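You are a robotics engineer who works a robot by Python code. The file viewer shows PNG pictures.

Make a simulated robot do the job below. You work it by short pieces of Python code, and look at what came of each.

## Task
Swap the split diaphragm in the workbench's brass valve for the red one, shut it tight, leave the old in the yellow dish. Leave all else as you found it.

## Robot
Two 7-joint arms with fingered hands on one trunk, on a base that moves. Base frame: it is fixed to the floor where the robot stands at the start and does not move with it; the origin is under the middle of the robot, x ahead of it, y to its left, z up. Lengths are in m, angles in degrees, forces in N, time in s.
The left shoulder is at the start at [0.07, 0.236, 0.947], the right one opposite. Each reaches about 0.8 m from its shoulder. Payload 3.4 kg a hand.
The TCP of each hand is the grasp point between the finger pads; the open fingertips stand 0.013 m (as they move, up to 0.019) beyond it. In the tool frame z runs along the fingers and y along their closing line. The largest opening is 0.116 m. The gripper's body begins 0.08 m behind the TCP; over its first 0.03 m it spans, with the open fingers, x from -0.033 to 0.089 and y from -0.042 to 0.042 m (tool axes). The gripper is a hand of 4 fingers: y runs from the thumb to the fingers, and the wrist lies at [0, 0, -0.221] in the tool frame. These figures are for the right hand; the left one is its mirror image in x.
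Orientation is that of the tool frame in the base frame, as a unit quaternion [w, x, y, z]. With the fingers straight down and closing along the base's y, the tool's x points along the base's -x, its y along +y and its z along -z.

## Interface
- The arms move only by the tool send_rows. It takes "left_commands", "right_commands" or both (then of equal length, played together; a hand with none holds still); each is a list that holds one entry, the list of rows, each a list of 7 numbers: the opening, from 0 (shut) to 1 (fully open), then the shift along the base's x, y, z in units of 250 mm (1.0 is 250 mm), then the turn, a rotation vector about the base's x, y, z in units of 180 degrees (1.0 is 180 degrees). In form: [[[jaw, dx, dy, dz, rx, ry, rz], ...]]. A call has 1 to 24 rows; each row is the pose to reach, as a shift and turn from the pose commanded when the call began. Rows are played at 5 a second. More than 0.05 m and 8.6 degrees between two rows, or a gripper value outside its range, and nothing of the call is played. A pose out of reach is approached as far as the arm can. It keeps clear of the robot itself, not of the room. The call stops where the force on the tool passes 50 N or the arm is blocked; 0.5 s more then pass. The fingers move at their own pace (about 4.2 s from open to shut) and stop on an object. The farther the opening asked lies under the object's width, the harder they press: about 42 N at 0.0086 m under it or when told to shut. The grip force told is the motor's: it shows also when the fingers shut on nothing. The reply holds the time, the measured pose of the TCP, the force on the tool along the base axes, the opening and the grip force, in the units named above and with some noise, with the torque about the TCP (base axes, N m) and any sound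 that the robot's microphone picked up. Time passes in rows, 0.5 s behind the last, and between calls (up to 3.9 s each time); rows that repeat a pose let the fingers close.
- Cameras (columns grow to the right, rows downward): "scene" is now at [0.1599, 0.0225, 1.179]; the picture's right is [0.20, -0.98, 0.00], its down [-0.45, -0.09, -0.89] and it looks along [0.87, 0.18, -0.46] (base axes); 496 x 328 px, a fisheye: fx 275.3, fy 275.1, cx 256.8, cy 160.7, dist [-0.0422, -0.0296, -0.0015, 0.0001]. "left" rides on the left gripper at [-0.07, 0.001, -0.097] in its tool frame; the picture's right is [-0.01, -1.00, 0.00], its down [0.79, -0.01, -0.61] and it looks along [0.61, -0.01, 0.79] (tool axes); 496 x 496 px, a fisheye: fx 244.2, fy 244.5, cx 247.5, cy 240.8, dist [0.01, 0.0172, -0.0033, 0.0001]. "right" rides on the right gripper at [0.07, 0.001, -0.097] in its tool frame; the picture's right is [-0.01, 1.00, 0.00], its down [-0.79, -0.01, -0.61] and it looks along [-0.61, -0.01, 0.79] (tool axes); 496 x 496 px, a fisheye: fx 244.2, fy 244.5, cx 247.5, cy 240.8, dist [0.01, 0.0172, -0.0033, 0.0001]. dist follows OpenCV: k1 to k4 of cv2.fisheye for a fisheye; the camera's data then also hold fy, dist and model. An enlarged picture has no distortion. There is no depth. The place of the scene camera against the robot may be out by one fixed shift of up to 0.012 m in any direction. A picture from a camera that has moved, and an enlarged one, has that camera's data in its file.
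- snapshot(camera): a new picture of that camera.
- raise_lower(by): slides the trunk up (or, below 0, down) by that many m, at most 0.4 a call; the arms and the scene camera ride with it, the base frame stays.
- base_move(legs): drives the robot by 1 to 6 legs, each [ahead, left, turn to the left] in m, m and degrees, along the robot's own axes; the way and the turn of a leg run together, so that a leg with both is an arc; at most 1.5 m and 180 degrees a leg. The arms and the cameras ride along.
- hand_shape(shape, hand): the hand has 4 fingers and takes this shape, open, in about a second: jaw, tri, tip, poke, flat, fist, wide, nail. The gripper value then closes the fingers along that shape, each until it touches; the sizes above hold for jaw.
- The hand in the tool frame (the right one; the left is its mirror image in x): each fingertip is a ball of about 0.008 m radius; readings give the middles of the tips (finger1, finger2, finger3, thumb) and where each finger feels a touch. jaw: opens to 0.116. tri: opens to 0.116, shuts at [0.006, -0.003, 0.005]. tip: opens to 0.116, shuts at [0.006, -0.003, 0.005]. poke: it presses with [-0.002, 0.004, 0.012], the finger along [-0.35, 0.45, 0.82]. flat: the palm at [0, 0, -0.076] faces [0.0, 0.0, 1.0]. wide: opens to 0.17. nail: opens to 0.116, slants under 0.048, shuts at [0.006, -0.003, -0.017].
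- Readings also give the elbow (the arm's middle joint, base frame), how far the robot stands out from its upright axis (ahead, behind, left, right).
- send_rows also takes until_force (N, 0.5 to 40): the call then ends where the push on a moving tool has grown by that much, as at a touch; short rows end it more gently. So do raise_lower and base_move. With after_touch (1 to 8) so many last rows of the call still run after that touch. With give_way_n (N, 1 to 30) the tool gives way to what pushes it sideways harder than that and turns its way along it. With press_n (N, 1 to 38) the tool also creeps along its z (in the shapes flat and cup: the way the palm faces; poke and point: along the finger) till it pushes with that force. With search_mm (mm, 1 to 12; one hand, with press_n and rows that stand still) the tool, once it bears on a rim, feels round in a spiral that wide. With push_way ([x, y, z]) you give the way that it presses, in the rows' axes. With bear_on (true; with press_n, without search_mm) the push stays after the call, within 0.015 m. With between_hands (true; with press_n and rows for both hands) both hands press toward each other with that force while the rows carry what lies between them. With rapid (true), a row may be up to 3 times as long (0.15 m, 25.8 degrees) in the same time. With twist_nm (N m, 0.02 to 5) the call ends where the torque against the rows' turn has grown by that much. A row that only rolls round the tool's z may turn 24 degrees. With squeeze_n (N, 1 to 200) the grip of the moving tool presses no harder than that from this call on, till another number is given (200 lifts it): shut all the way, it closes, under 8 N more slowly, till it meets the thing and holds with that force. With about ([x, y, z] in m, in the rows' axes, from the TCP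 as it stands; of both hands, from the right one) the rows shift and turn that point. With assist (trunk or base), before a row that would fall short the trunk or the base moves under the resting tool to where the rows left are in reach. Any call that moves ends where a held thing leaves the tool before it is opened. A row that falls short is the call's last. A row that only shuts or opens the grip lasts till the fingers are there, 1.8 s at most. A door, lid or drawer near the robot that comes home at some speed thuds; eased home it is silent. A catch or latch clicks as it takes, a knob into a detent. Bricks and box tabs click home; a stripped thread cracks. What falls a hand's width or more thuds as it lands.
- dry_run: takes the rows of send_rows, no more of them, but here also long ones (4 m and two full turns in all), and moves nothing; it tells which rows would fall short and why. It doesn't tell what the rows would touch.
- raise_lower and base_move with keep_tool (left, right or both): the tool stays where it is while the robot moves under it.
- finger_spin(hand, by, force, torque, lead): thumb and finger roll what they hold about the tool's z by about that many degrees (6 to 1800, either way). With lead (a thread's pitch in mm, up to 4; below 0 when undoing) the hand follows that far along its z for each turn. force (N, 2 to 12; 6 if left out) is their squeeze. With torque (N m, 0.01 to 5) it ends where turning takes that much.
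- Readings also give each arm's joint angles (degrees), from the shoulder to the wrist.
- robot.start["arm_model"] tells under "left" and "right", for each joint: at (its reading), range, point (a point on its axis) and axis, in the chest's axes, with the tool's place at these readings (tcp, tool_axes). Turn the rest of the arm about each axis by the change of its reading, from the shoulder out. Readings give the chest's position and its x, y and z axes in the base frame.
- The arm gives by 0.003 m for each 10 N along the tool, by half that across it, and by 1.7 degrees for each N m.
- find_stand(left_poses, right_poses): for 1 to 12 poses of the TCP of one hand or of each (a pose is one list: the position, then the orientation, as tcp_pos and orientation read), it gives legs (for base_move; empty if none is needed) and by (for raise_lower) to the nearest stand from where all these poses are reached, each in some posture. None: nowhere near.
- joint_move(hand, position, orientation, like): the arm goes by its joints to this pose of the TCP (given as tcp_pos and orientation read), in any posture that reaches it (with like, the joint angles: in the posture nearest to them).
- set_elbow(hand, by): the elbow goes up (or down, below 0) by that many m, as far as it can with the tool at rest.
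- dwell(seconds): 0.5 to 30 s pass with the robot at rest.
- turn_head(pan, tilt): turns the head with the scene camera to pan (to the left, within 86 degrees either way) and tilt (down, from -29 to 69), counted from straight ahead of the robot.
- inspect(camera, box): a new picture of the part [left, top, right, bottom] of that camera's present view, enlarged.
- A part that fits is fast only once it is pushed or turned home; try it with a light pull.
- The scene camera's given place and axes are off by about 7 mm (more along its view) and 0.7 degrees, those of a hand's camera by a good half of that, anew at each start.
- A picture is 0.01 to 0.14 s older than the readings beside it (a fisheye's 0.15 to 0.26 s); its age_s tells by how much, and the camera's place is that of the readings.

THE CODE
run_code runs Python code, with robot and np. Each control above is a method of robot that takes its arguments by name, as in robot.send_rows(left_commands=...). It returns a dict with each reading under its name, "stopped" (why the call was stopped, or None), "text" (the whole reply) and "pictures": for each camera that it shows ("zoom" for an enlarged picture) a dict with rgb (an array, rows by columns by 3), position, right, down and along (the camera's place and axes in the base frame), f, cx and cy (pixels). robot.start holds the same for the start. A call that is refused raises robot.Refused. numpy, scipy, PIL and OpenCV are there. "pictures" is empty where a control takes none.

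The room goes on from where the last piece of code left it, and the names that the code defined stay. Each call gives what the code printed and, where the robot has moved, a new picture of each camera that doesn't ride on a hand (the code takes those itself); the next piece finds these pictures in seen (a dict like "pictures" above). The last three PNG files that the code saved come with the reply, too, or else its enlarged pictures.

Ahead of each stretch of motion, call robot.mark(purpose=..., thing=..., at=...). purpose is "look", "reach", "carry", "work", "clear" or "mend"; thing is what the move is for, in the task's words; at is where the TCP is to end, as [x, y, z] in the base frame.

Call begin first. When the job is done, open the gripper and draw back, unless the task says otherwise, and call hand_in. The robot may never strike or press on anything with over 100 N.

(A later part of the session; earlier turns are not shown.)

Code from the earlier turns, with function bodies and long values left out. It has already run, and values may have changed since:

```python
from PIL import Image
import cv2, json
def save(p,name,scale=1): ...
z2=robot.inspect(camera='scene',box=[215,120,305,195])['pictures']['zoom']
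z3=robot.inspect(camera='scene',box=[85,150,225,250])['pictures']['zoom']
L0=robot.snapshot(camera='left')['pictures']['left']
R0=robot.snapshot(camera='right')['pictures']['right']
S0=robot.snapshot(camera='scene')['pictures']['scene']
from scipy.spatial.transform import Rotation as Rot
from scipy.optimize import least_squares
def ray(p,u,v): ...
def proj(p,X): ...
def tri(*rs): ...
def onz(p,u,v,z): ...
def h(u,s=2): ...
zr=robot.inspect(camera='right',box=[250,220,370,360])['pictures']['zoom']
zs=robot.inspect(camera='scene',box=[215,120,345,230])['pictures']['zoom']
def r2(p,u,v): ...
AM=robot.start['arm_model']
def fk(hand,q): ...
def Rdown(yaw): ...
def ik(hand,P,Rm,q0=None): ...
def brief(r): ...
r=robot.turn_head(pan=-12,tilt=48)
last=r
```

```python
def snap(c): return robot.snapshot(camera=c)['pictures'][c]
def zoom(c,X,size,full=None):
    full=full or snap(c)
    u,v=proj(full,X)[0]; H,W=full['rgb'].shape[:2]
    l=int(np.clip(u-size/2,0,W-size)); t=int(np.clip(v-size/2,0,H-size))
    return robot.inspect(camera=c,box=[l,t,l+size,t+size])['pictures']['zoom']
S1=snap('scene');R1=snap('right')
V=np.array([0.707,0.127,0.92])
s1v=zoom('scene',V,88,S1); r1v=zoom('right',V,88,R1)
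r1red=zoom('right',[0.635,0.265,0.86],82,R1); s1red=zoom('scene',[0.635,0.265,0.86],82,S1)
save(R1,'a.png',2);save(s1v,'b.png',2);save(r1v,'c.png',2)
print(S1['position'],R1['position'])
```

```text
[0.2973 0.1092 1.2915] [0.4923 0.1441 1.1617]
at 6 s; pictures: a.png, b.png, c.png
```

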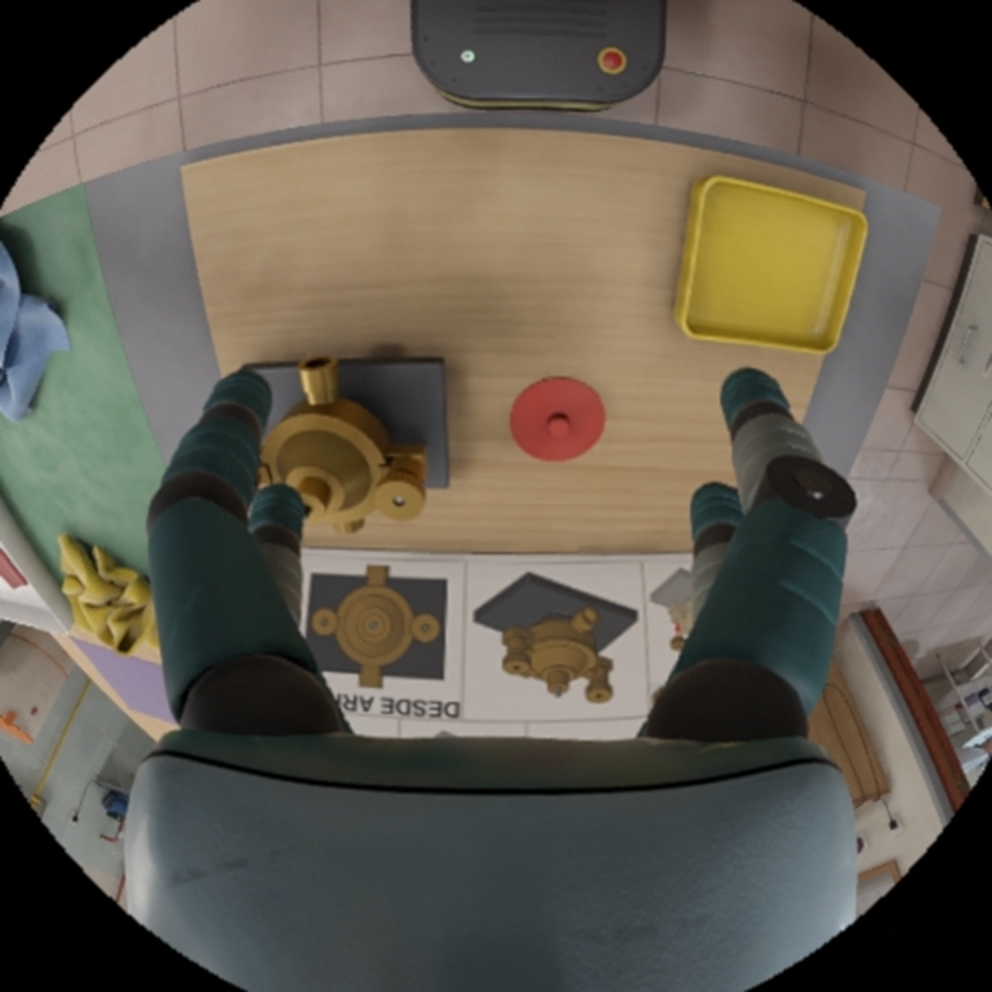

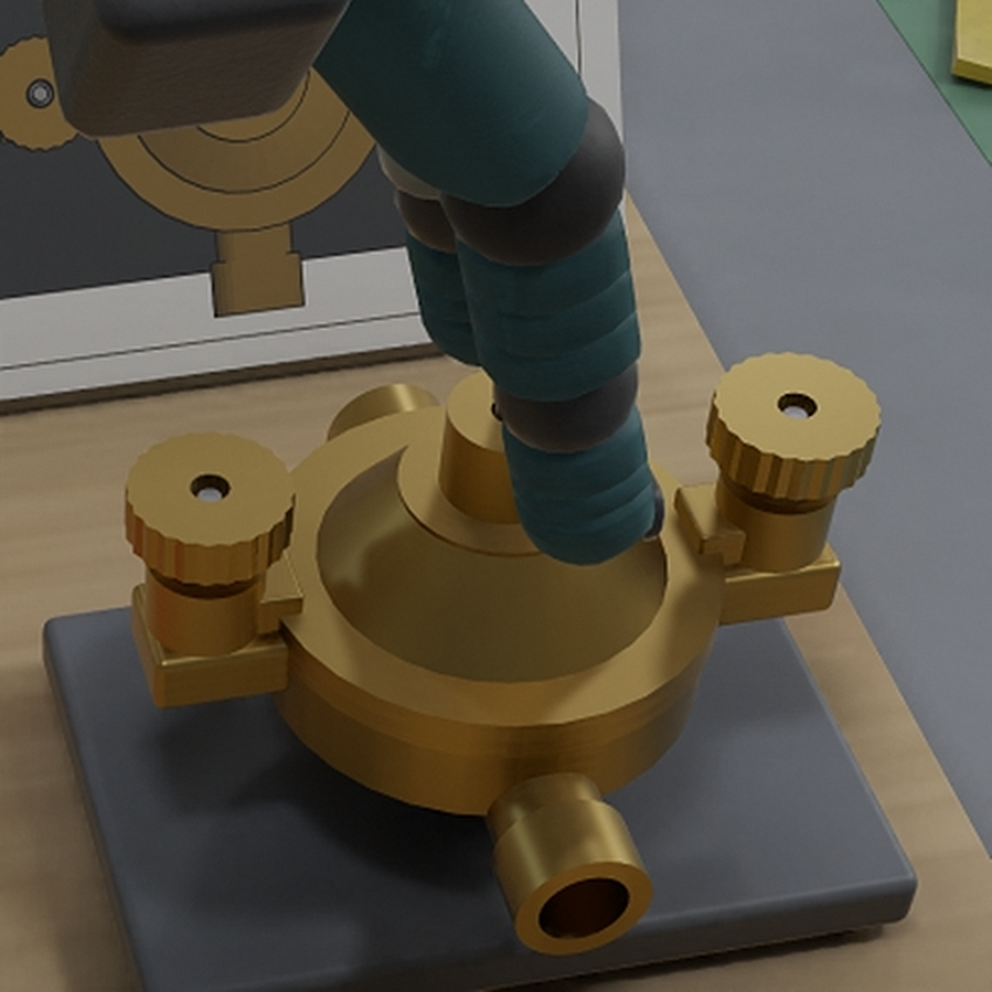

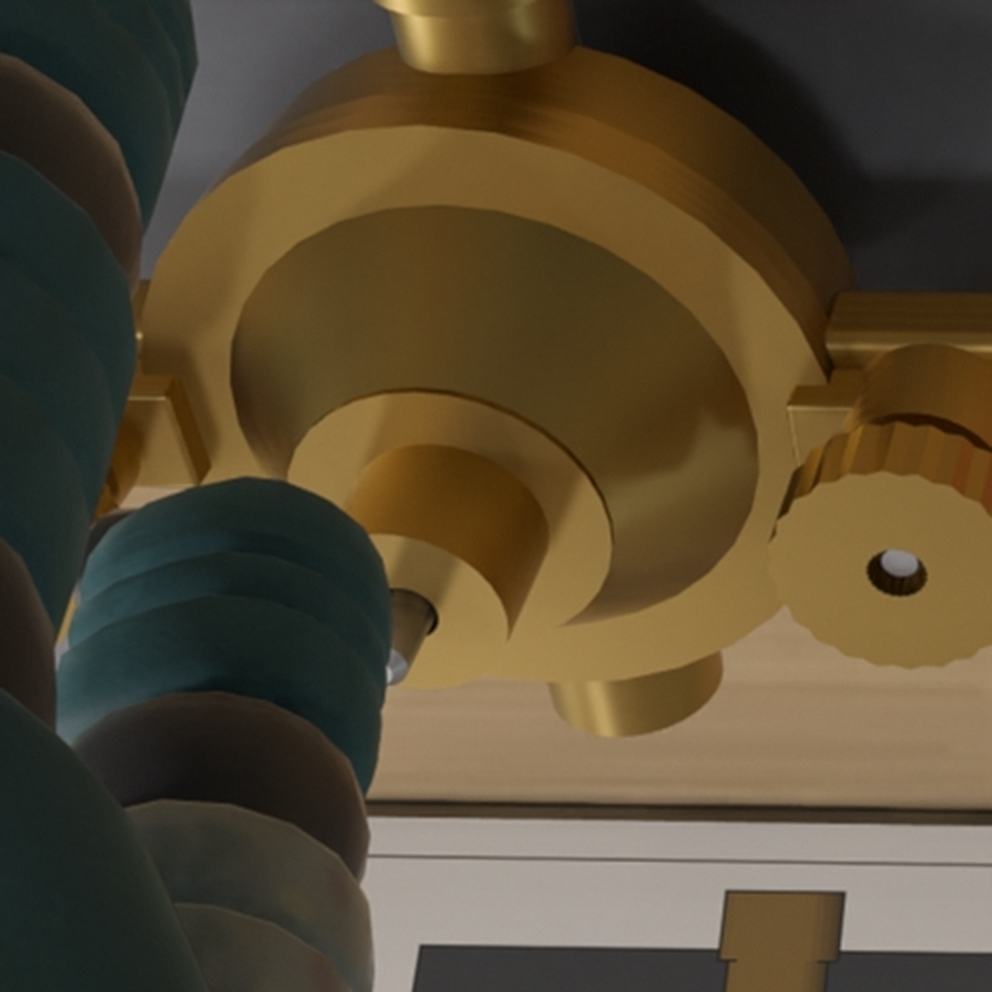

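```python
NL,e=tri(r2(zs,152,233),r2(s1v,209,487),r2(r1v,897,572));print(NL,e)
NR,e=tri(r2(zs,503,198),r2(s1v,797,406),r2(zr,606,806));print(NR,e)
print(np.linalg.norm(NL-NR),np.degrees(np.arctan2(*(NL-NR)[[1,0]])))
print('nut dia',np.linalg.norm(onz(s1v,h(125),h(490),0.95)-onz(s1v,h(294),h(484),0.95)))
print('red',tri(r2(R1,558,418),ray(z3,407,174),ray(S1,223,172.5)))
H=25.8
nv=np.array([np.cos(np.radians(H)),np.sin(np.radians(H)),0]); tv=np.array([-nv[1],nv[0],0]); ez=np.array([0,0,1.])
def W(n,t,z): return n*nv+t*tv+z*ez
def toW(P): return np.array([P@nv,P@tv,P[2]])
print(toW(NL),toW(NR))
for nm,(u,v) in dict(FR=(181,166),FL=(865,190),cardfoot=(500,552),plate=(443,360),red=(558,418)).items(): print(nm,toW(onz(R1,h(u),h(v),0.86)))
print('dish',[toW(onz(R1,h(u),h(v),0.878)) for u,v in [(700,180),(866,217),(830,350),(680,330)]])
def Rq(q): return Rot.from_quat([q[1],q[2],q[3],q[0]]).as_matrix()
def pose(r): return np.array(r['right_tcp_pos'],float),Rq(r['right_orientation'])
cmdP,cmdR=pose(last); cmdJ=1.0
def resync(r):
    global cmdP,cmdR
    cmdP,cmdR=pose(r)
def smooth_path(pts,rad):
    pts=[np.array(p,float) for p in pts]; out=[pts[0]]
    for i in range(1,len(pts)-1):
        a,b,c=pts[i-1],pts[i],pts[i+1]
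        la,lc=np.linalg.norm(b-a),np.linalg.norm(c-b)
        ra=min(rad,la*(0.95 if i==1 else 0.5)); rc=min(rad,lc*(0.95 if i==len(pts)-2 else 0.5))
        p0=b+(a-b)/la*ra; p2=b+(c-b)/lc*rc
        for s in np.linspace(0,1,15): out.append((1-s)**2*p0+2*s*(1-s)*b+s*s*p2)
    out.append(pts[-1]); return np.array(out)
def mkrows(pts,Rt=None,jaw=None,v=0.12,n=None,rad=0.025,hold=0,jspan=(0,1)):
    path=smooth_path([cmdP]+list(pts),rad)
    d=np.r_[0,np.cumsum(np.linalg.norm(np.diff(path,axis=0),axis=1))]
    rv=np.zeros(3) if Rt is None else Rot.from_matrix(Rt@cmdR.T).as_rotvec()
    j1=cmdJ if jaw is None else jaw
    if n is None: n=int(np.clip(max(np.ceil(d[-1]/v*5),np.ceil(np.degrees(np.linalg.norm(rv))*1.5/8.3),2),2,24-hold))
    rows=[]
    for i in range(1,n+1):
        u=i/n; s=3*u*u-2*u**3
        P=np.array([np.interp(s*d[-1],d,path[:,k]) for k in range(3)]) if d[-1]>0 else cmdP
        uj=np.clip((u-jspan[0])/(jspan[1]-jspan[0]),0,1)
        j=j1 if uj>0 else cmdJ
        rows.append([float(j)]+list((P-cmdP)/0.25)+list(rv*s/np.pi))
    rows+= [rows[-1]]*hold
    return [[float(x) for x in r_] for r_ in rows],j1
def go(pts,Rt=None,jaw=None,v=0.12,n=None,rad=0.025,hold=0,jspan=(0,1),quiet=False,**kw):
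    global cmdP,cmdR,cmdJ,last
    rows,j1=mkrows(pts,Rt,jaw,v,n,rad,hold,jspan)
    r=robot.send_rows(right_commands=[rows],**kw); last=r; cmdJ=j1
    if Rt is not None: cmdR=Rt
    if r['stopped'] or 'press_n' in kw or 'give_way_n' in kw: cmdP=pose(r)[0]
    else: cmdP=np.array(pts[-1],float)
    if not quiet: brief(r); print('W:',toW(pose(r)[0]),'cmd',toW(cmdP))
    return r
Rw=Rdown(H-90)
save(r1red,'a.png',2);save(s1red,'b.png',2)
```

```text
[0.6637 0.1695 0.959 ] [0.0015522256851017362, 0.0018778001024305647, 0.002672273027617632]
[0.7124 0.074  0.957 ] [0.0027049574590979723, 0.0028519930664839756, 0.003286564540044835]
0.10727487555554456 116.99398066576944
nut dia 0.0293813711700064
red (array([0.6243, 0.257 , 0.8667]), [0.0027612321791764764, 0.001968299153524696, 0.0020402640750218737])
[ 0.6713 -0.1362  0.959 ] [ 0.6736 -0.2435  0.957 ]
FR [ 0.4804 -0.2839  0.86  ]
FL [0.4914 0.1651 0.86  ]
cardfoot [ 0.812  -0.0844  0.86  ]
plate [ 0.6327 -0.1209  0.86  ]
red [ 0.6784 -0.042   0.86  ]
dish [array([0.5085, 0.0314, 0.878 ]), array([0.5097, 0.1552, 0.878 ]), array([0.6072, 0.1515, 0.878 ]), array([0.6029, 0.0306, 0.878 ])]
at 6 s; pictures: a.png, b.png
```

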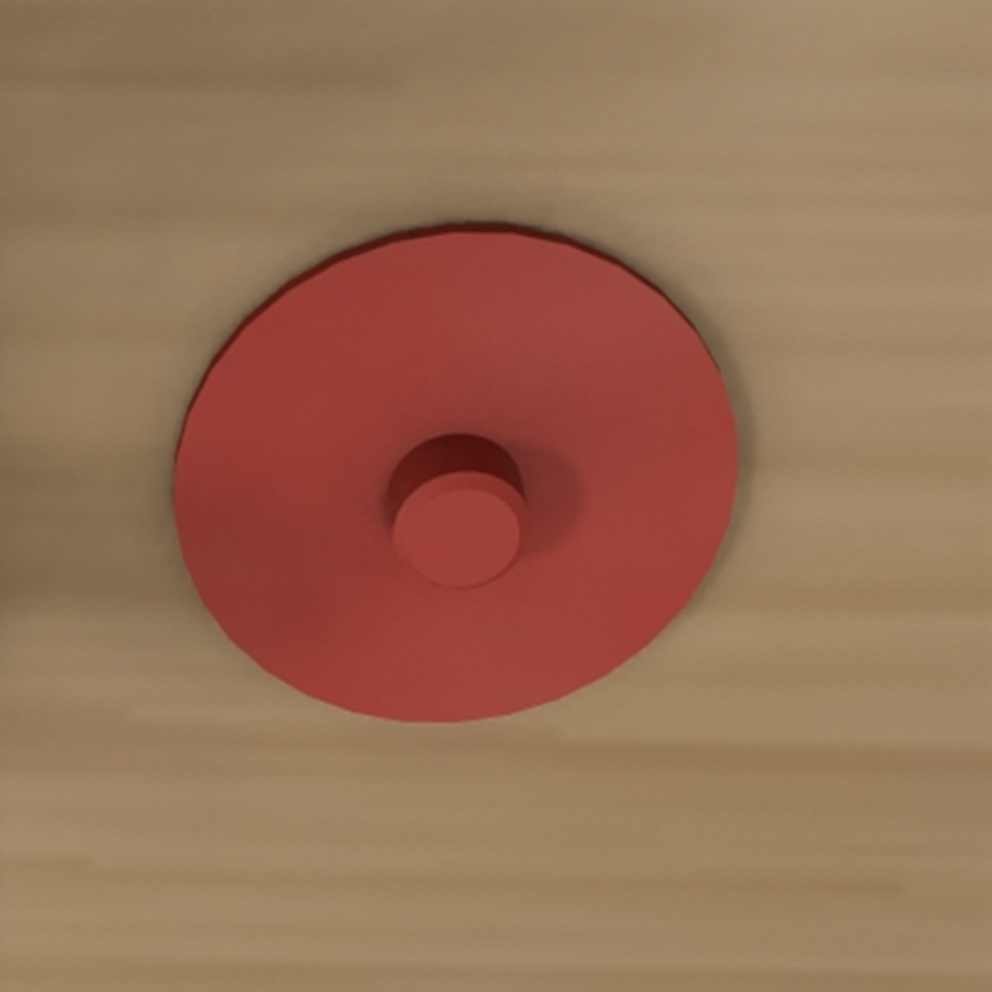

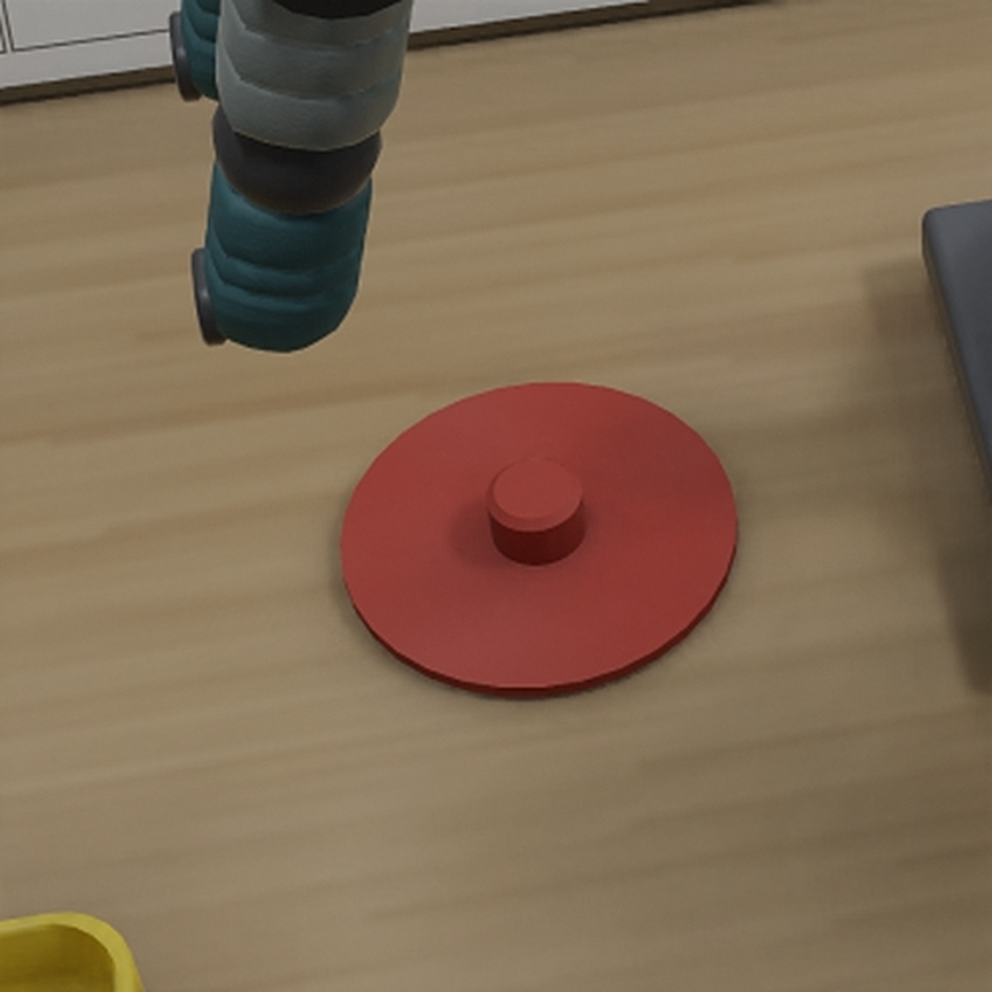

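```python
poseR1=pose(last); 
PIN=np.array([0.006,-0.003,0.005])
tgt=W(0.677,-0.136,1.015)-Rw@PIN
robot.mark(purpose='reach',thing='left knurled nut of the brass valve',at=list(tgt-0.062*ez))
r=robot.hand_shape(shape='tip',hand='right'); brief(r)
r=go([tgt],Rt=Rw,jaw=0.45)
R2=snap('right');S2=snap('scene');poseR2=pose(r);rd2=r
r2v=zoom('right',W(0.677,-0.17,0.95),130,R2)
s2v=zoom('scene',W(0.677,-0.17,0.99),130,S2)
save(R2,'a.png',2);save(r2v,'b.png',2);save(s2v,'c.png',2)
```

```text
clock: 7.3
right_tcp_pos: [0.5553, 0.1741, 1.0634]
right_orientation: [-0.001, -0.222, 0.975, 0.0]
right_force: [-0.5, 0.0, 0.2]
right_moment: [0.0, 0.03, -0.01]
right_opening: 0.1159
right_finger_force: 0.1
right_shape: tip
right_fingertips: [[0.0189, 0.0661, 0.0061], [-0.0189, 0.0654, 0.0058], [-0.019, -0.0654, 0.0051], [0.0186, -0.0666, 0.0056]]
right_joint angles: [125.9, 29.6, -97.2, 100.0, 122.5, -95.5, -20.1]
robot x, y, heading: [0.1652, 0.067, 25.8]
chest position: [0.1613, 0.0652, 1.0971]
clock: 11.7
right_tcp_pos: [0.6739, 0.1654, 1.0203]
right_orientation: [0.003, 0.531, 0.847, -0.001]
right_force: [0.0, 0.4, -0.3]
right_moment: [-0.01, 0.0, 0.01]
right_opening: 0.0519
right_finger_force: 0.0
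right_shape: tip
right_fingertips: [[0.0196, 0.0344, 0.0043], [-0.0185, 0.0332, 0.0039], [-0.0192, -0.0342, 0.004], [0.0186, -0.0345, 0.004]]
right_joint angles: [126.0, 27.4, -114.8, 82.8, 121.6, -88.3, 47.8]
right joints allow a turn about the tool's z of: [140.0, -220.0]
robot x, y, heading: [0.1652, 0.067, 25.8]
chest position: [0.1616, 0.0653, 1.0974]
W: [ 0.6787 -0.1444  1.0203] cmd [ 0.68  -0.142  1.02 ]
at 12 s; pictures: scene, a.png, b.png, c.png
```

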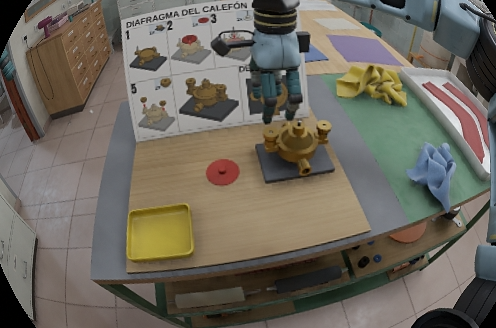

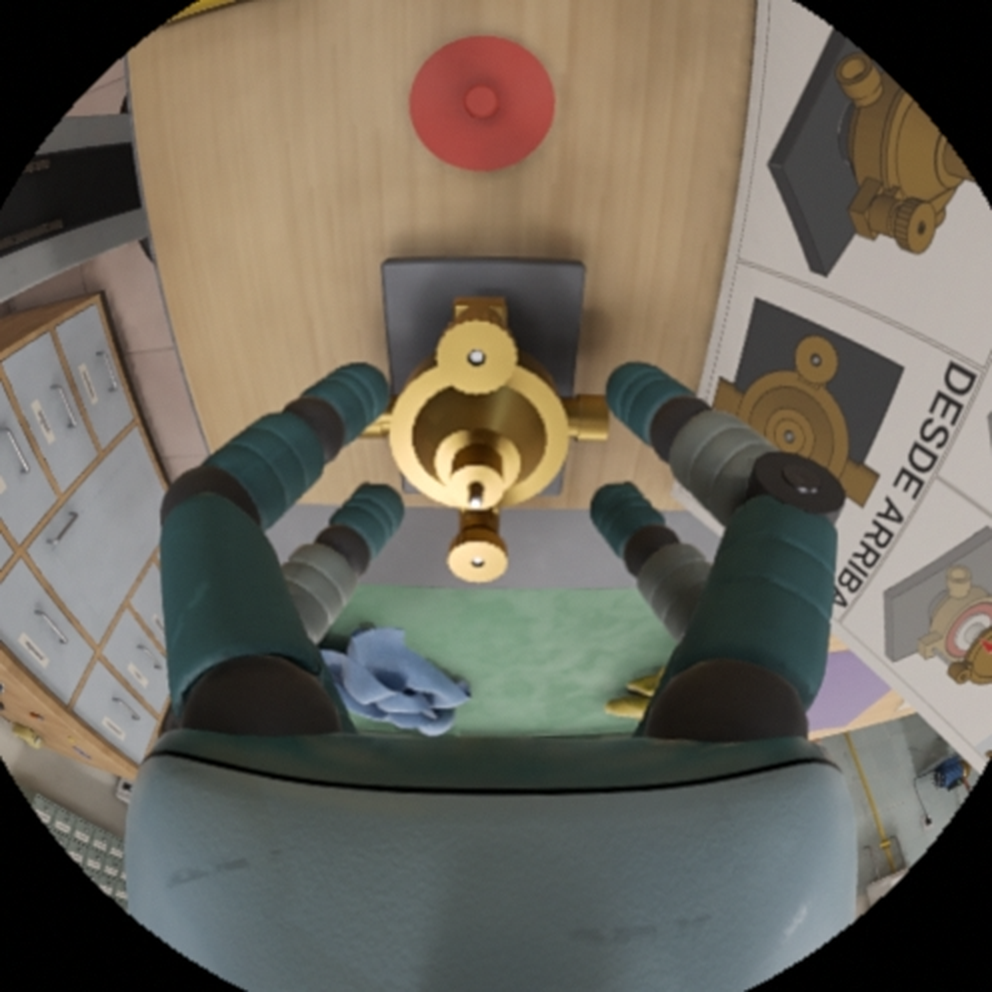

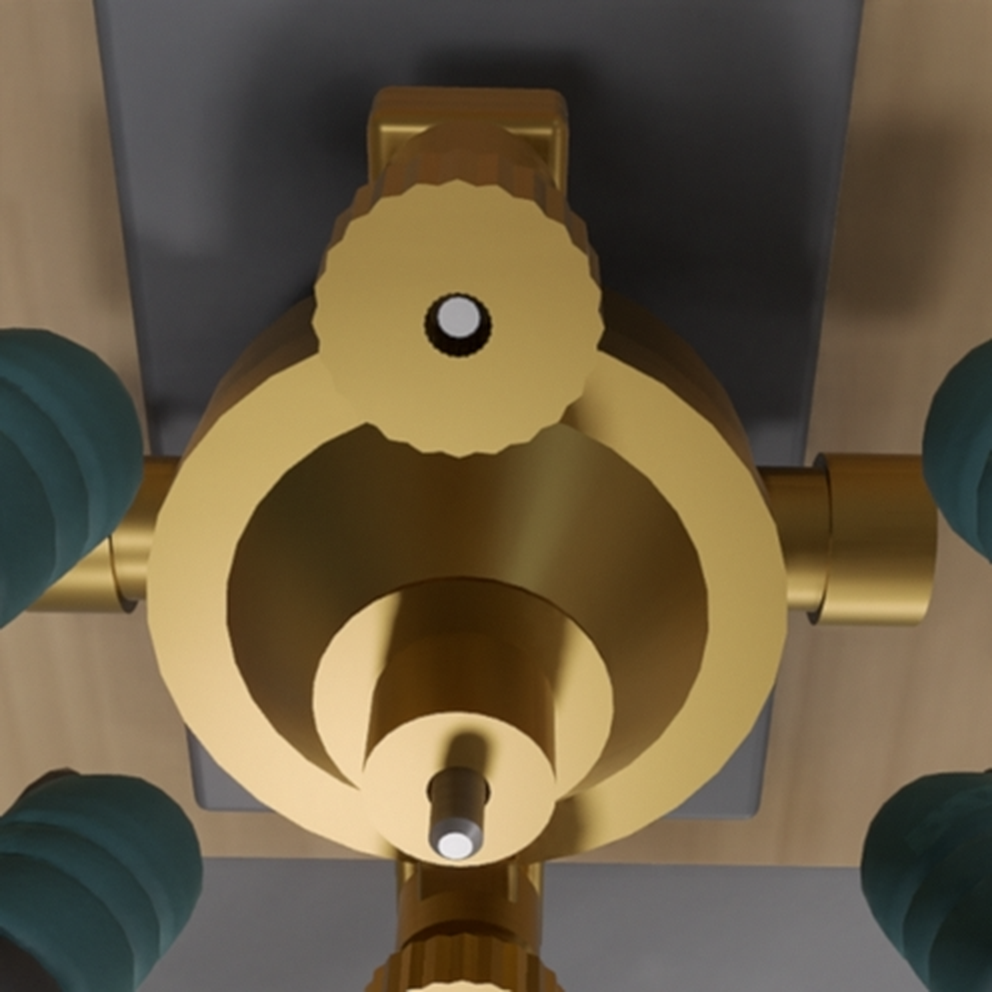

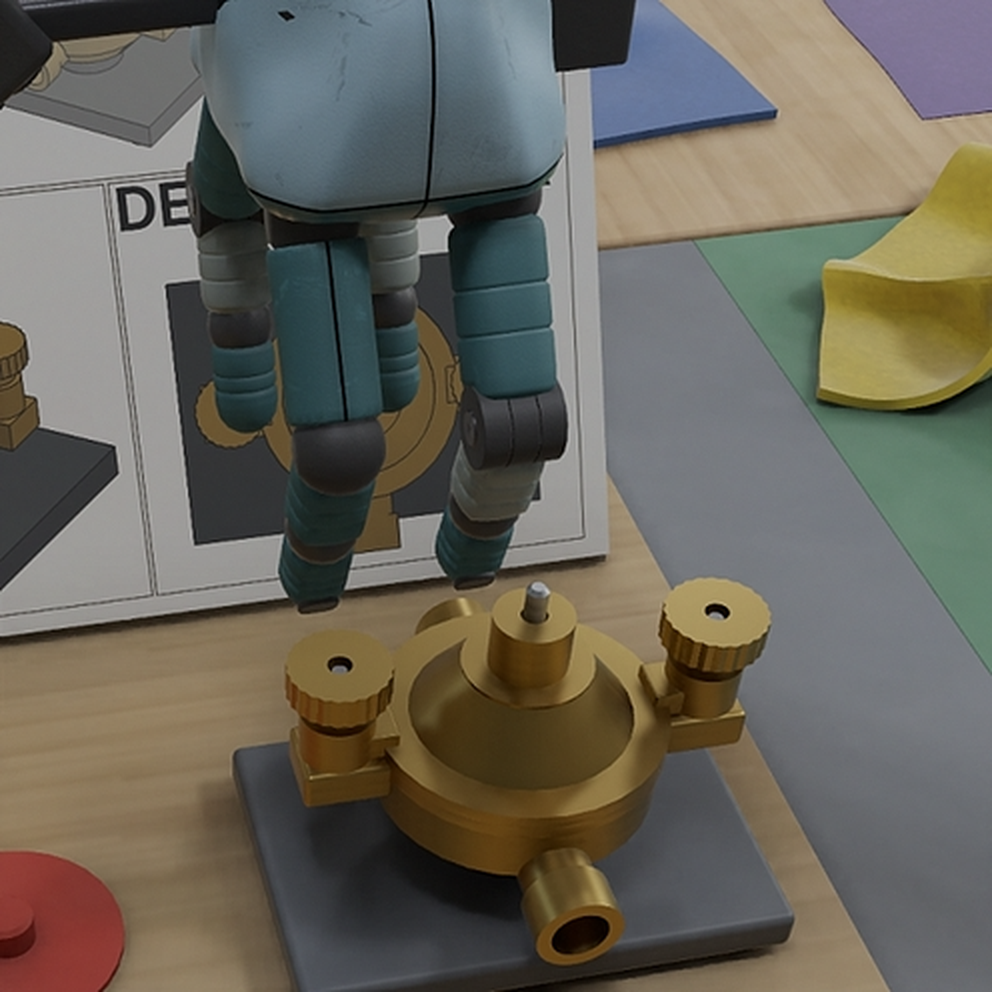

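```python
P,Rm=pose(last)
r2tips=zoom('right',P+Rm@np.array([0.0,0,0.0]),230,R2)
r2nr=zoom('right',W(0.677,-0.225,0.955),82,R2)
r2red=zoom('right',W(0.677,-0.042,0.86),82,R2)
s2t=zoom('scene',P,56,S2)
save(r2tips,'a.png',2);save(r2nr,'b.png',2);save(s2t,'c.png',2)
```

```text
at 12 s; pictures: a.png, b.png, c.png
```

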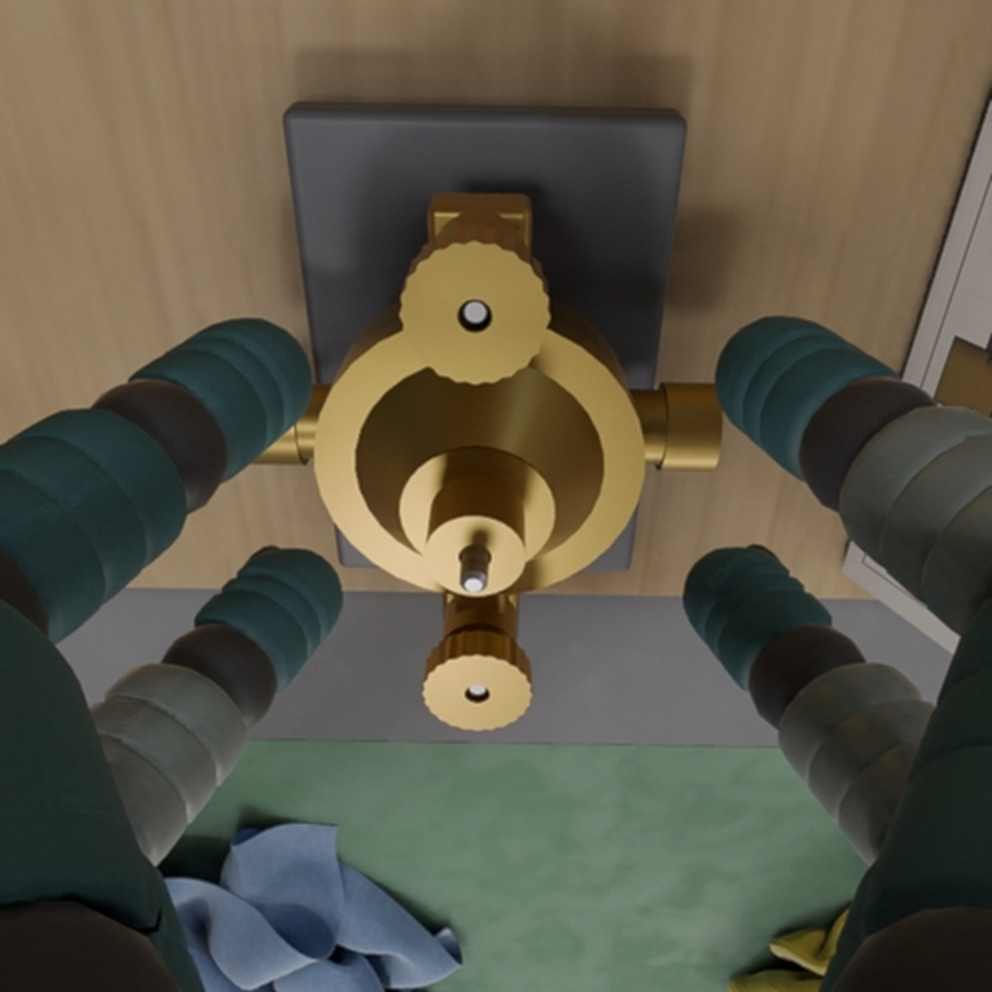

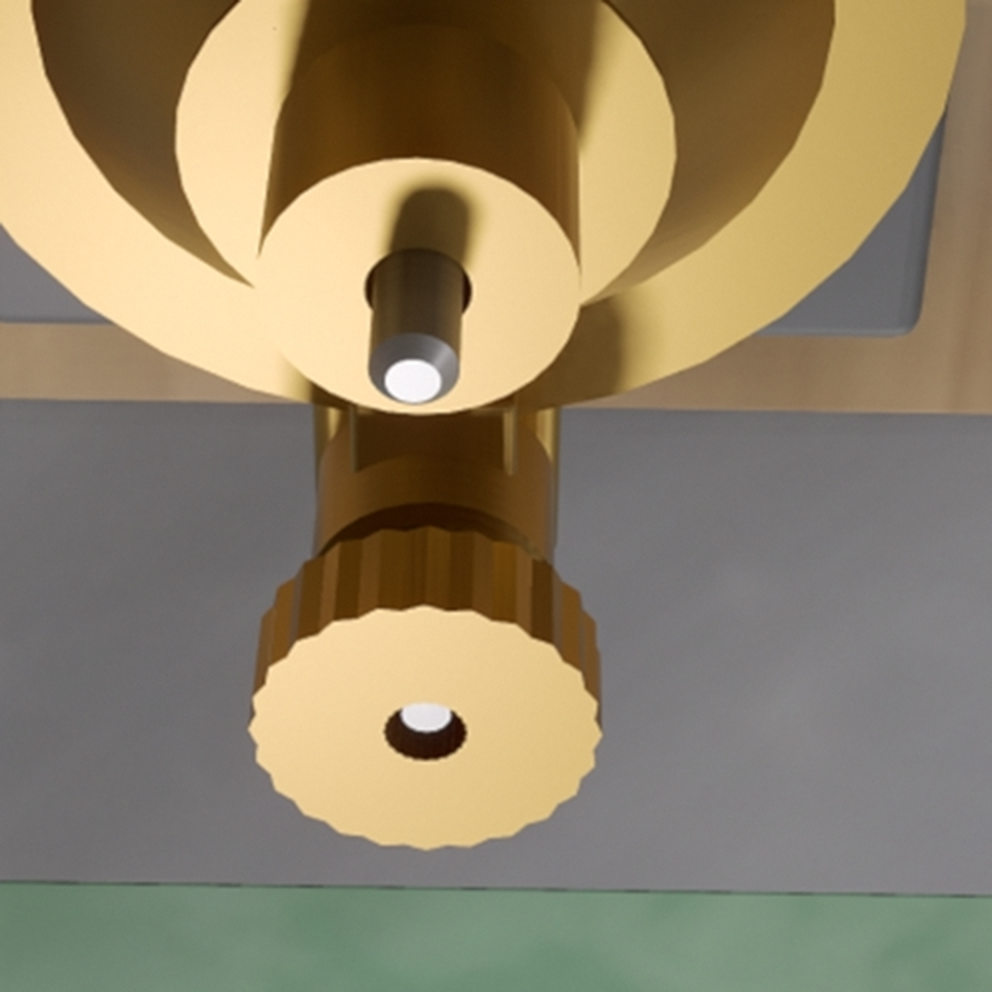

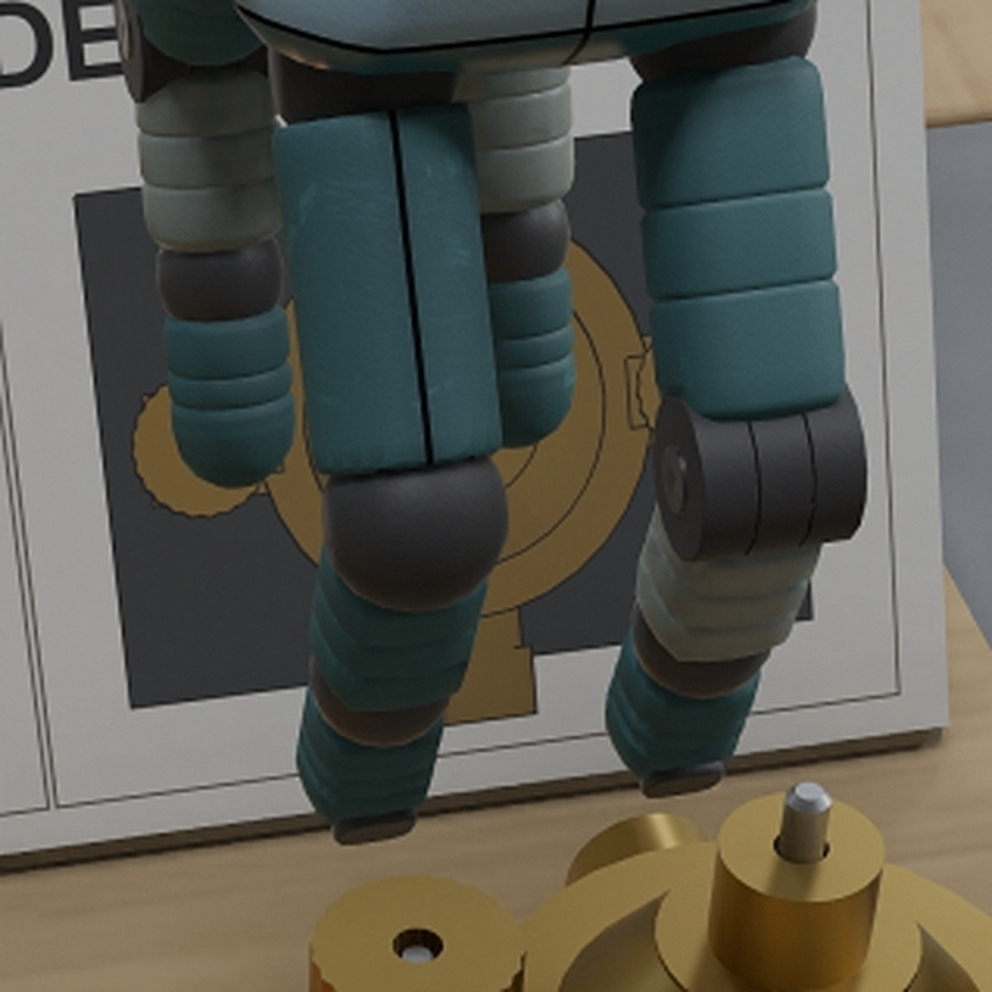

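```python
from PIL import ImageDraw
def corr(p,x):
    M=np.array([p['right'],p['down'],p['along']]).T
    q=dict(p); q['position']=np.array(p['position'])+M@x[:3]
    M2=M@Rot.from_rotvec(x[3:6]).as_matrix()
    q['right'],q['down'],q['along']=M2.T; return q
def tipsW(r):
    P,Rm=pose(r); return P+np.array(r['right_fingertips'])@Rm.T
img=np.array(r2tips['rgb']).astype(float)
big=cv2.resize(img,None,fx=2,fy=2,interpolation=cv2.INTER_CUBIC)
mask=((big[...,2]-big[...,0]>6)&(big[...,1]-big[...,0]>6)&(big[...,1]-big[...,2]<8)).astype(np.uint8)
cs,_=cv2.findContours(mask,cv2.RETR_LIST,cv2.CHAIN_APPROX_NONE)
C=np.vstack([c[:,0,:] for c in cs if len(c)>100]).astype(float)
cen=[(777,373),(733,595),(293,595),(252,375)]; dirs=[(-.8,-.6),(-.8,-.5),(.8,-.5),(.8,-.6)]; rads=[59,48,48,59]
tipobs=[]
im=Image.fromarray(big.clip(0,255).astype(np.uint8));dr=ImageDraw.Draw(im)
for i in range(4):
    d=C-cen[i];rr=np.linalg.norm(d,axis=1)
    sel=(abs(rr-rads[i])<9)&((d@np.array(dirs[i]))/rr>0.35)
    pts=C[sel][::6]; tipobs.append(pts)
    for u,v in pts: dr.ellipse([u-1,v-1,u+1,v+1],fill='red')
for u,v in proj(r2tips,tipsW(rd2))*2+0.5: dr.ellipse([u-3,v-3,u+3,v+3],fill='yellow');print(u,v)
im.save('a.png'); save(r2red,'b.png',2)
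```

```text
772.1539453518026 361.1478089216737
722.234748186178 593.0677747437767
280.55556248310603 599.412050840404
229.17739270514232 374.20532357027116
at 12 s; pictures: a.png, b.png
```

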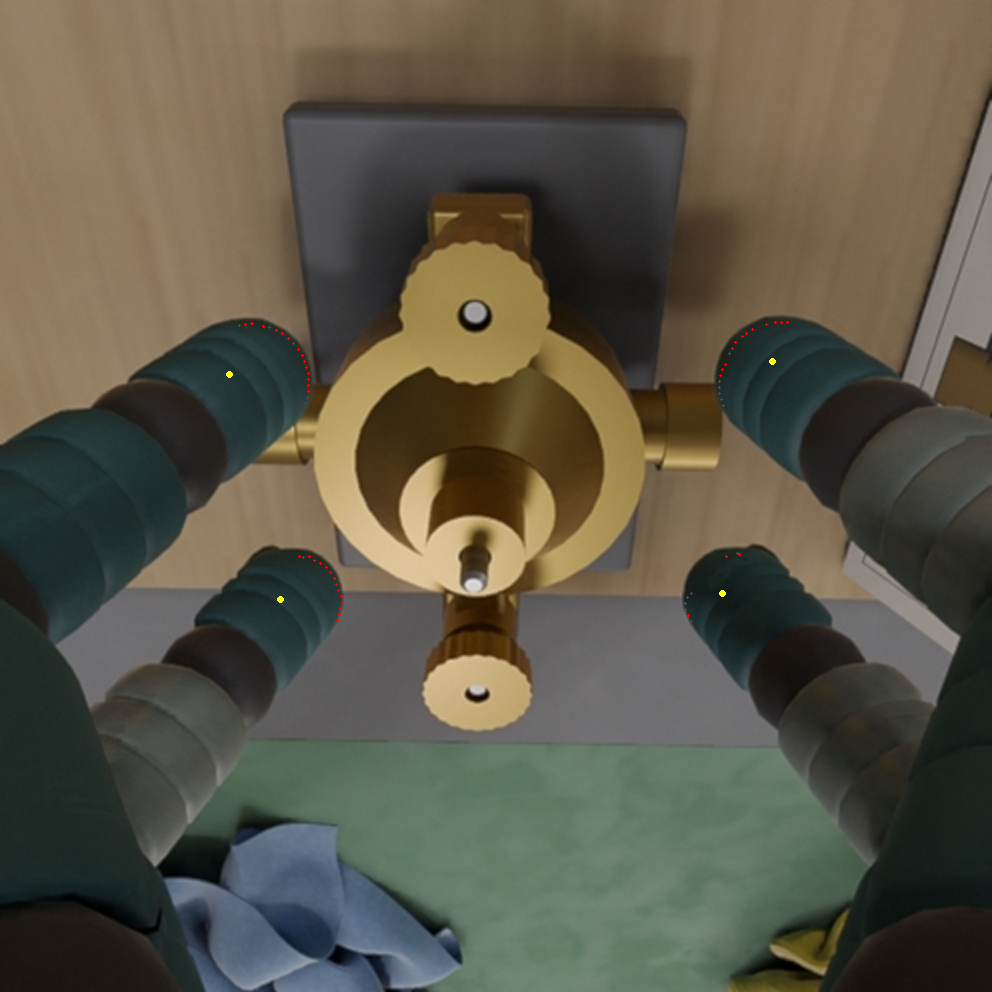

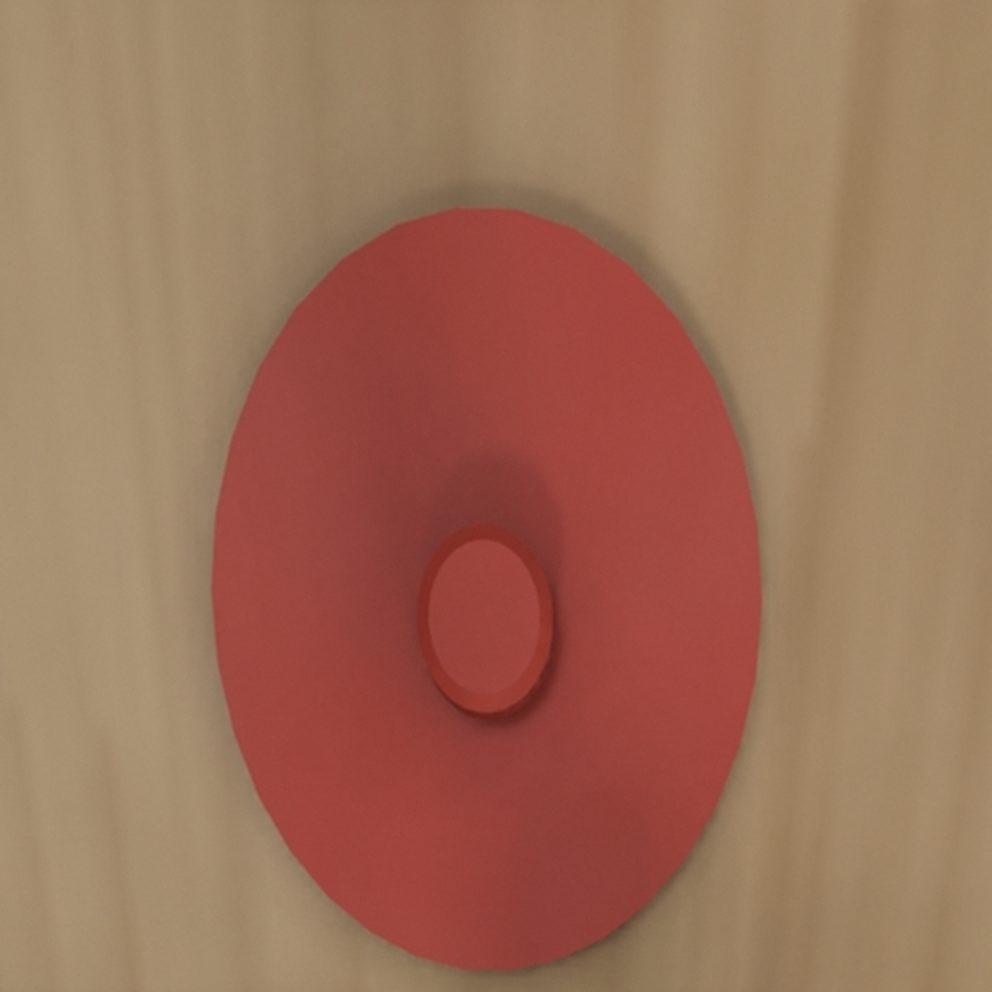

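```python
from scipy.ndimage import map_coordinates, gaussian_filter
def edge_along(p,P0,N,w,sig=0.7):
    img=gaussian_filter(np.array(p['rgb']).astype(float),(sig,sig,0))
    s=np.arange(-w,w+0.01,0.1); out=[];st=[]
    for a,nn in zip(P0,N):
        xy=a+s[:,None]*nn
        prof=np.stack([map_coordinates(img[...,c],[xy[:,1],xy[:,0]],order=1,mode='nearest') for c in range(3)],1)
        g=np.linalg.norm(np.gradient(gaussian_filter(prof,(5,0)),axis=0),axis=1)
        k=np.argmax(g); out.append(xy[k]);st.append(g[k]*10)
    return np.array(out),np.array(st)
tipobs=[]
for i in range(4):
    a0=np.arctan2(dirs[i][1],dirs[i][0]); an=a0+np.radians(np.linspace(-50,50,9)); N=np.c_[np.cos(an),np.sin(an)]
    pts,st=edge_along(r2tips,h(np.array(cen[i]))+N*rads[i]/2,N,4); tipobs.append(pts)
tipnom=np.array([[.019,.034,.004],[-.019,.034,.004],[-.019,-.034,.004],[.019,-.034,.004]])
tipW=poseR2[0]+tipnom@poseR2[1].T
obs=[ # point, cam, view, picture, u,v (2x), sigma px(2x)
('NL','s','s0',zs,152,233,1.5),('NL','s','s1',s1v,209,487,1.5),('NL','r','r1',r1v,897,572,1.5),('NL','r','r2',r2v,458,325,1.5),('NL','s','s2',s2v,340,665,1.5),
('NR','s','s0',zs,503,198,1.5),('NR','s','s1',s1v,797,406,1.5),('NR','r','r0',zr,606,806,1.5),('NR','r','r2',r2nr,425,731,1.5),('NR','s','s2',s2v,716,611,1.5),
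('pin','s','s0',zs,330,158,2),('pin','r','r2',r2nr,412,380,1.5),('pin','s','s2',s2v,538,587,1.5),
('boss','s','s0',zs,330,188,2),('boss','r','r2',r2nr,418,291,1.5),('boss','s','s2',s2v,534,614,2),
('red','r','r1',r1red,462,538,2),('red','r','r2',r2red,484,617,2),('red','s','s1',s1red,535,488,2),
('pFL','s','s0',zs,124,557,4),('pFL','r','r2',r2tips,286,114,3),('pFL','r','r1',R1,443,363,2),
('pFR','s','s0',zs,606,493,4),('pFR','r','r0',zr,427,485,4),('pFR','r','r2',r2v,198,808,4),('pFR','s','s1',s1v,914,880,4),
('bFR','s','s0',zs,912,829,1.5),('bFR','r','r0',zr,167,130,1.5),('bFR','r','r1',R1,181,167,1.5),
]
def run_ba(obs,verbose=True):
    names=sorted(set(o[0] for o in obs)); views=sorted(set(o[2] for o in obs))
    X0=np.array([tri(*[r2(o[3],o[4],o[5]) for o in obs if o[0]==n])[0] for n in names])
    def unpack(x): return x[:6],x[6:12],x[12],x[13:16],x[16:16+3*len(names)].reshape(-1,3),x[16+3*len(names):].reshape(-1,6)
    def f(x):
        xr,xs,rt,sh,X,Vv=unpack(x); res=[]
        for n,c,vw,p,u,v,sg in obs:
            q=corr(p,(xr if c=='r' else xs)+Vv[views.index(vw)])
            if c=='s': q['position']=q['position']+sh
            res+=list((proj(q,X[names.index(n)])[0]-[h(u),h(v)])*2/sg)
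        q=corr(r2tips,xr)
        for i in range(4):
            for u,v in tipobs[i]:
                o,d=ray(q,u,v); res.append((np.linalg.norm(np.cross(tipW[i]-o,d))-rt)/0.0007)
        res+=list(xr[:3]/0.004)+list(xr[3:]/0.007)+list(xs[:3]/0.007)+list(xs[3:]/0.012)+[(rt-0.008)/0.0005]+list(sh/0.005)
        res+=list((Vv[:,:3]/0.0004).ravel())+list((Vv[:,3:]/0.0015).ravel())
        if 'NL' in names and 'NR' in names: res.append((X[names.index('NL'),2]-X[names.index('NR'),2])/0.0002)
        return np.array(res)
    x0=np.r_[np.zeros(12),0.008,np.zeros(3),X0.ravel(),np.zeros(6*len(views))]
    s=least_squares(f,x0,x_scale=0.001); cov=np.linalg.inv(s.jac.T@s.jac); sd=unpack(np.sqrt(np.diag(cov)))
    xr,xs,rt,sh,X,Vv=unpack(s.x)
    if verbose:
        print('cost',s.cost,len(s.fun)-len(x0));print('xr',xr,sd[0]);print('xs',xs,sh,rt)
        for i,n in enumerate(names): print(n,toW(X[i]),sd[4][i])
    return xr,xs,sh,dict(zip(names,X))
xr,xs,sh,PT=run_ba(obs)
```

```text
cost 7.842208250951095 71
xr [-0.0016 -0.0005 -0.0034 -0.0021  0.0014 -0.0076] [0.0004 0.0005 0.0009 0.0025 0.0028 0.0027]
xs [ 0.0021 -0.0005 -0.0001  0.0016  0.0027  0.0098] [ 0.0052  0.0001 -0.0004] 0.007508398588423116
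NL [ 0.6716 -0.1404  0.9619] [0.0005 0.0005 0.001 ]
NR [ 0.6696 -0.2444  0.9619] [0.0006 0.0007 0.001 ]
bFR [ 0.4812 -0.2831  0.8701] [0.0012 0.0007 0.0015]
boss [ 0.6706 -0.1922  0.9702] [0.0005 0.0006 0.0011]
pFL [ 0.6237 -0.1207  0.8865] [0.0008 0.0008 0.0016]
pFR [ 0.6206 -0.2619  0.8868] [0.0009 0.0009 0.0014]
pin [ 0.6705 -0.1923  0.9794] [0.0005 0.0006 0.001 ]
red [ 0.6722 -0.0452  0.8867] [0.0006 0.0007 0.0014]
at 12 s; pictures: none, as the robot has not moved
```

```python
def cr(p): return corr(p,xr)
def cs_(p):
    q=corr(p,xs);q['position']=q['position']+sh;return q
def circ(c,r,a):
    a=np.radians(a); return np.array(c)+r*(np.cos(a)[:,None]*nv+np.sin(a)[:,None]*tv)
def overlay(p,circles=(),points=(),name='a.png',s=2,gain=1.0):
    im=Image.fromarray((np.array(p['rgb'])*gain).clip(0,255).astype(np.uint8)); im=im.resize((im.width*s,im.height*s),Image.LANCZOS); dr=ImageDraw.Draw(im)
    for c,r in circles:
        for u,v in (proj(p,circ(c,r,np.arange(0,360,6)))+0.5)*s-0.5: dr.ellipse([u-.7,v-.7,u+.7,v+.7],fill='cyan')
    for X in points:
        u,v=(proj(p,X)[0]+0.5)*s-0.5; dr.line([u-6,v,u+6,v],fill='lime');dr.line([u,v-6,u,v+6],fill='lime')
    if name: im.save(name)
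    return im
def fitcirc(views,c,r,free='xyzr',ws=(6,3,2)):
    # views: list of (picture, angles)
    c=np.array(c,float); idx=['xyzr'.index(k) for k in free]; x=np.r_[c,r]
    for w in ws:
        data=[]
        for p,an in views:
            an=np.array(an,float); uv=proj(p,circ(x[:3],x[3],an)); T=proj(p,circ(x[:3],x[3],an+1))-uv
            N=np.c_[T[:,1],-T[:,0]];N/=np.linalg.norm(N,axis=1)[:,None]
            ok=(uv>w).all(1)&(uv<495-w).all(1)
            pts,st=edge_along(p,uv[ok],N[ok],w); g=st>1.5
            data.append((p,an[ok][g],pts[g],N[ok][g]))
        def f(y):
            xx=x.copy();xx[idx]=y
            return np.concatenate([((proj(p,circ(xx[:3],xx[3],an))-pts)*N).sum(1) for p,an,pts,N in data])
        s=least_squares(f,x[idx],loss='cauchy',f_scale=0.7,x_scale=0.001); x[idx]=s.x
    return x[:3],x[3],float(np.median(abs(s.fun))),len(s.fun)
AL=np.arange(0,360,5)
def show(n,o): print(n,toW(o[0]),'r',round(o[1],5),'res',round(o[2],2),o[3]); return o
VC=PT['boss'].copy()
def at(P,z): return np.array([P[0],P[1],z])
vs=[(cr(r2v),AL),(cs_(s2v),AL),(cs_(zs),AL)]
o1=show('nutL',fitcirc(vs[:1],PT['NL'],0.014,'xyr'))
o2=show('boss',fitcirc(vs[:1],VC,0.010,'xyr'))
o3=show('cone top',fitcirc(vs[:1],at(VC,0.954),0.017,'zr',ws=(10,5,2)))
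o4=show('cone foot',fitcirc(vs[:1],at(VC,0.937),0.030,'zr',ws=(12,5,2)))
o5=show('flange',fitcirc(vs[:1],at(VC,0.937),0.040,'zr',ws=(12,5,2)))
o6=show('red rim',fitcirc([(cr(r2red),AL),(cr(r1red),AL)],at(PT['red'],0.875),0.032,'xyzr',ws=(12,5,2)))
o7=show('red knob',fitcirc([(cr(r2red),AL)],at(PT['red'],0.885),0.0075,'xyr'))
cc=[(o[0],o[1]) for o in (o1,o2,o3,o4,o5)]+[(PT['NR'],0.014),(PT['NR']-0.009*ez,0.014),(PT['NR']-0.015*ez,0.010),(PT['NR']-0.030*ez,0.010)]
overlay(cr(r2v),cc);overlay(cs_(z2),cc,name='b.png')
```

```text
nutL [ 0.6716 -0.1406  0.9619] r 0.01402 res 0.72 71
boss [ 0.6706 -0.1923  0.9702] r 0.01102 res 0.12 67
cone top [ 0.6706 -0.1922  0.9541] r 0.01798 res 0.45 60
cone foot [ 0.6706 -0.1922  0.9365] r 0.0307 res 0.31 58
flange [ 0.6706 -0.1922  0.9365] r 0.04073 res 0.31 65
red rim [ 0.6721 -0.0454  0.8762] r 0.03322 res 0.52 144
red knob [ 0.6725 -0.046   0.885 ] r 0.00734 res 0.69 71
at 12 s; pictures: a.png, b.png
```

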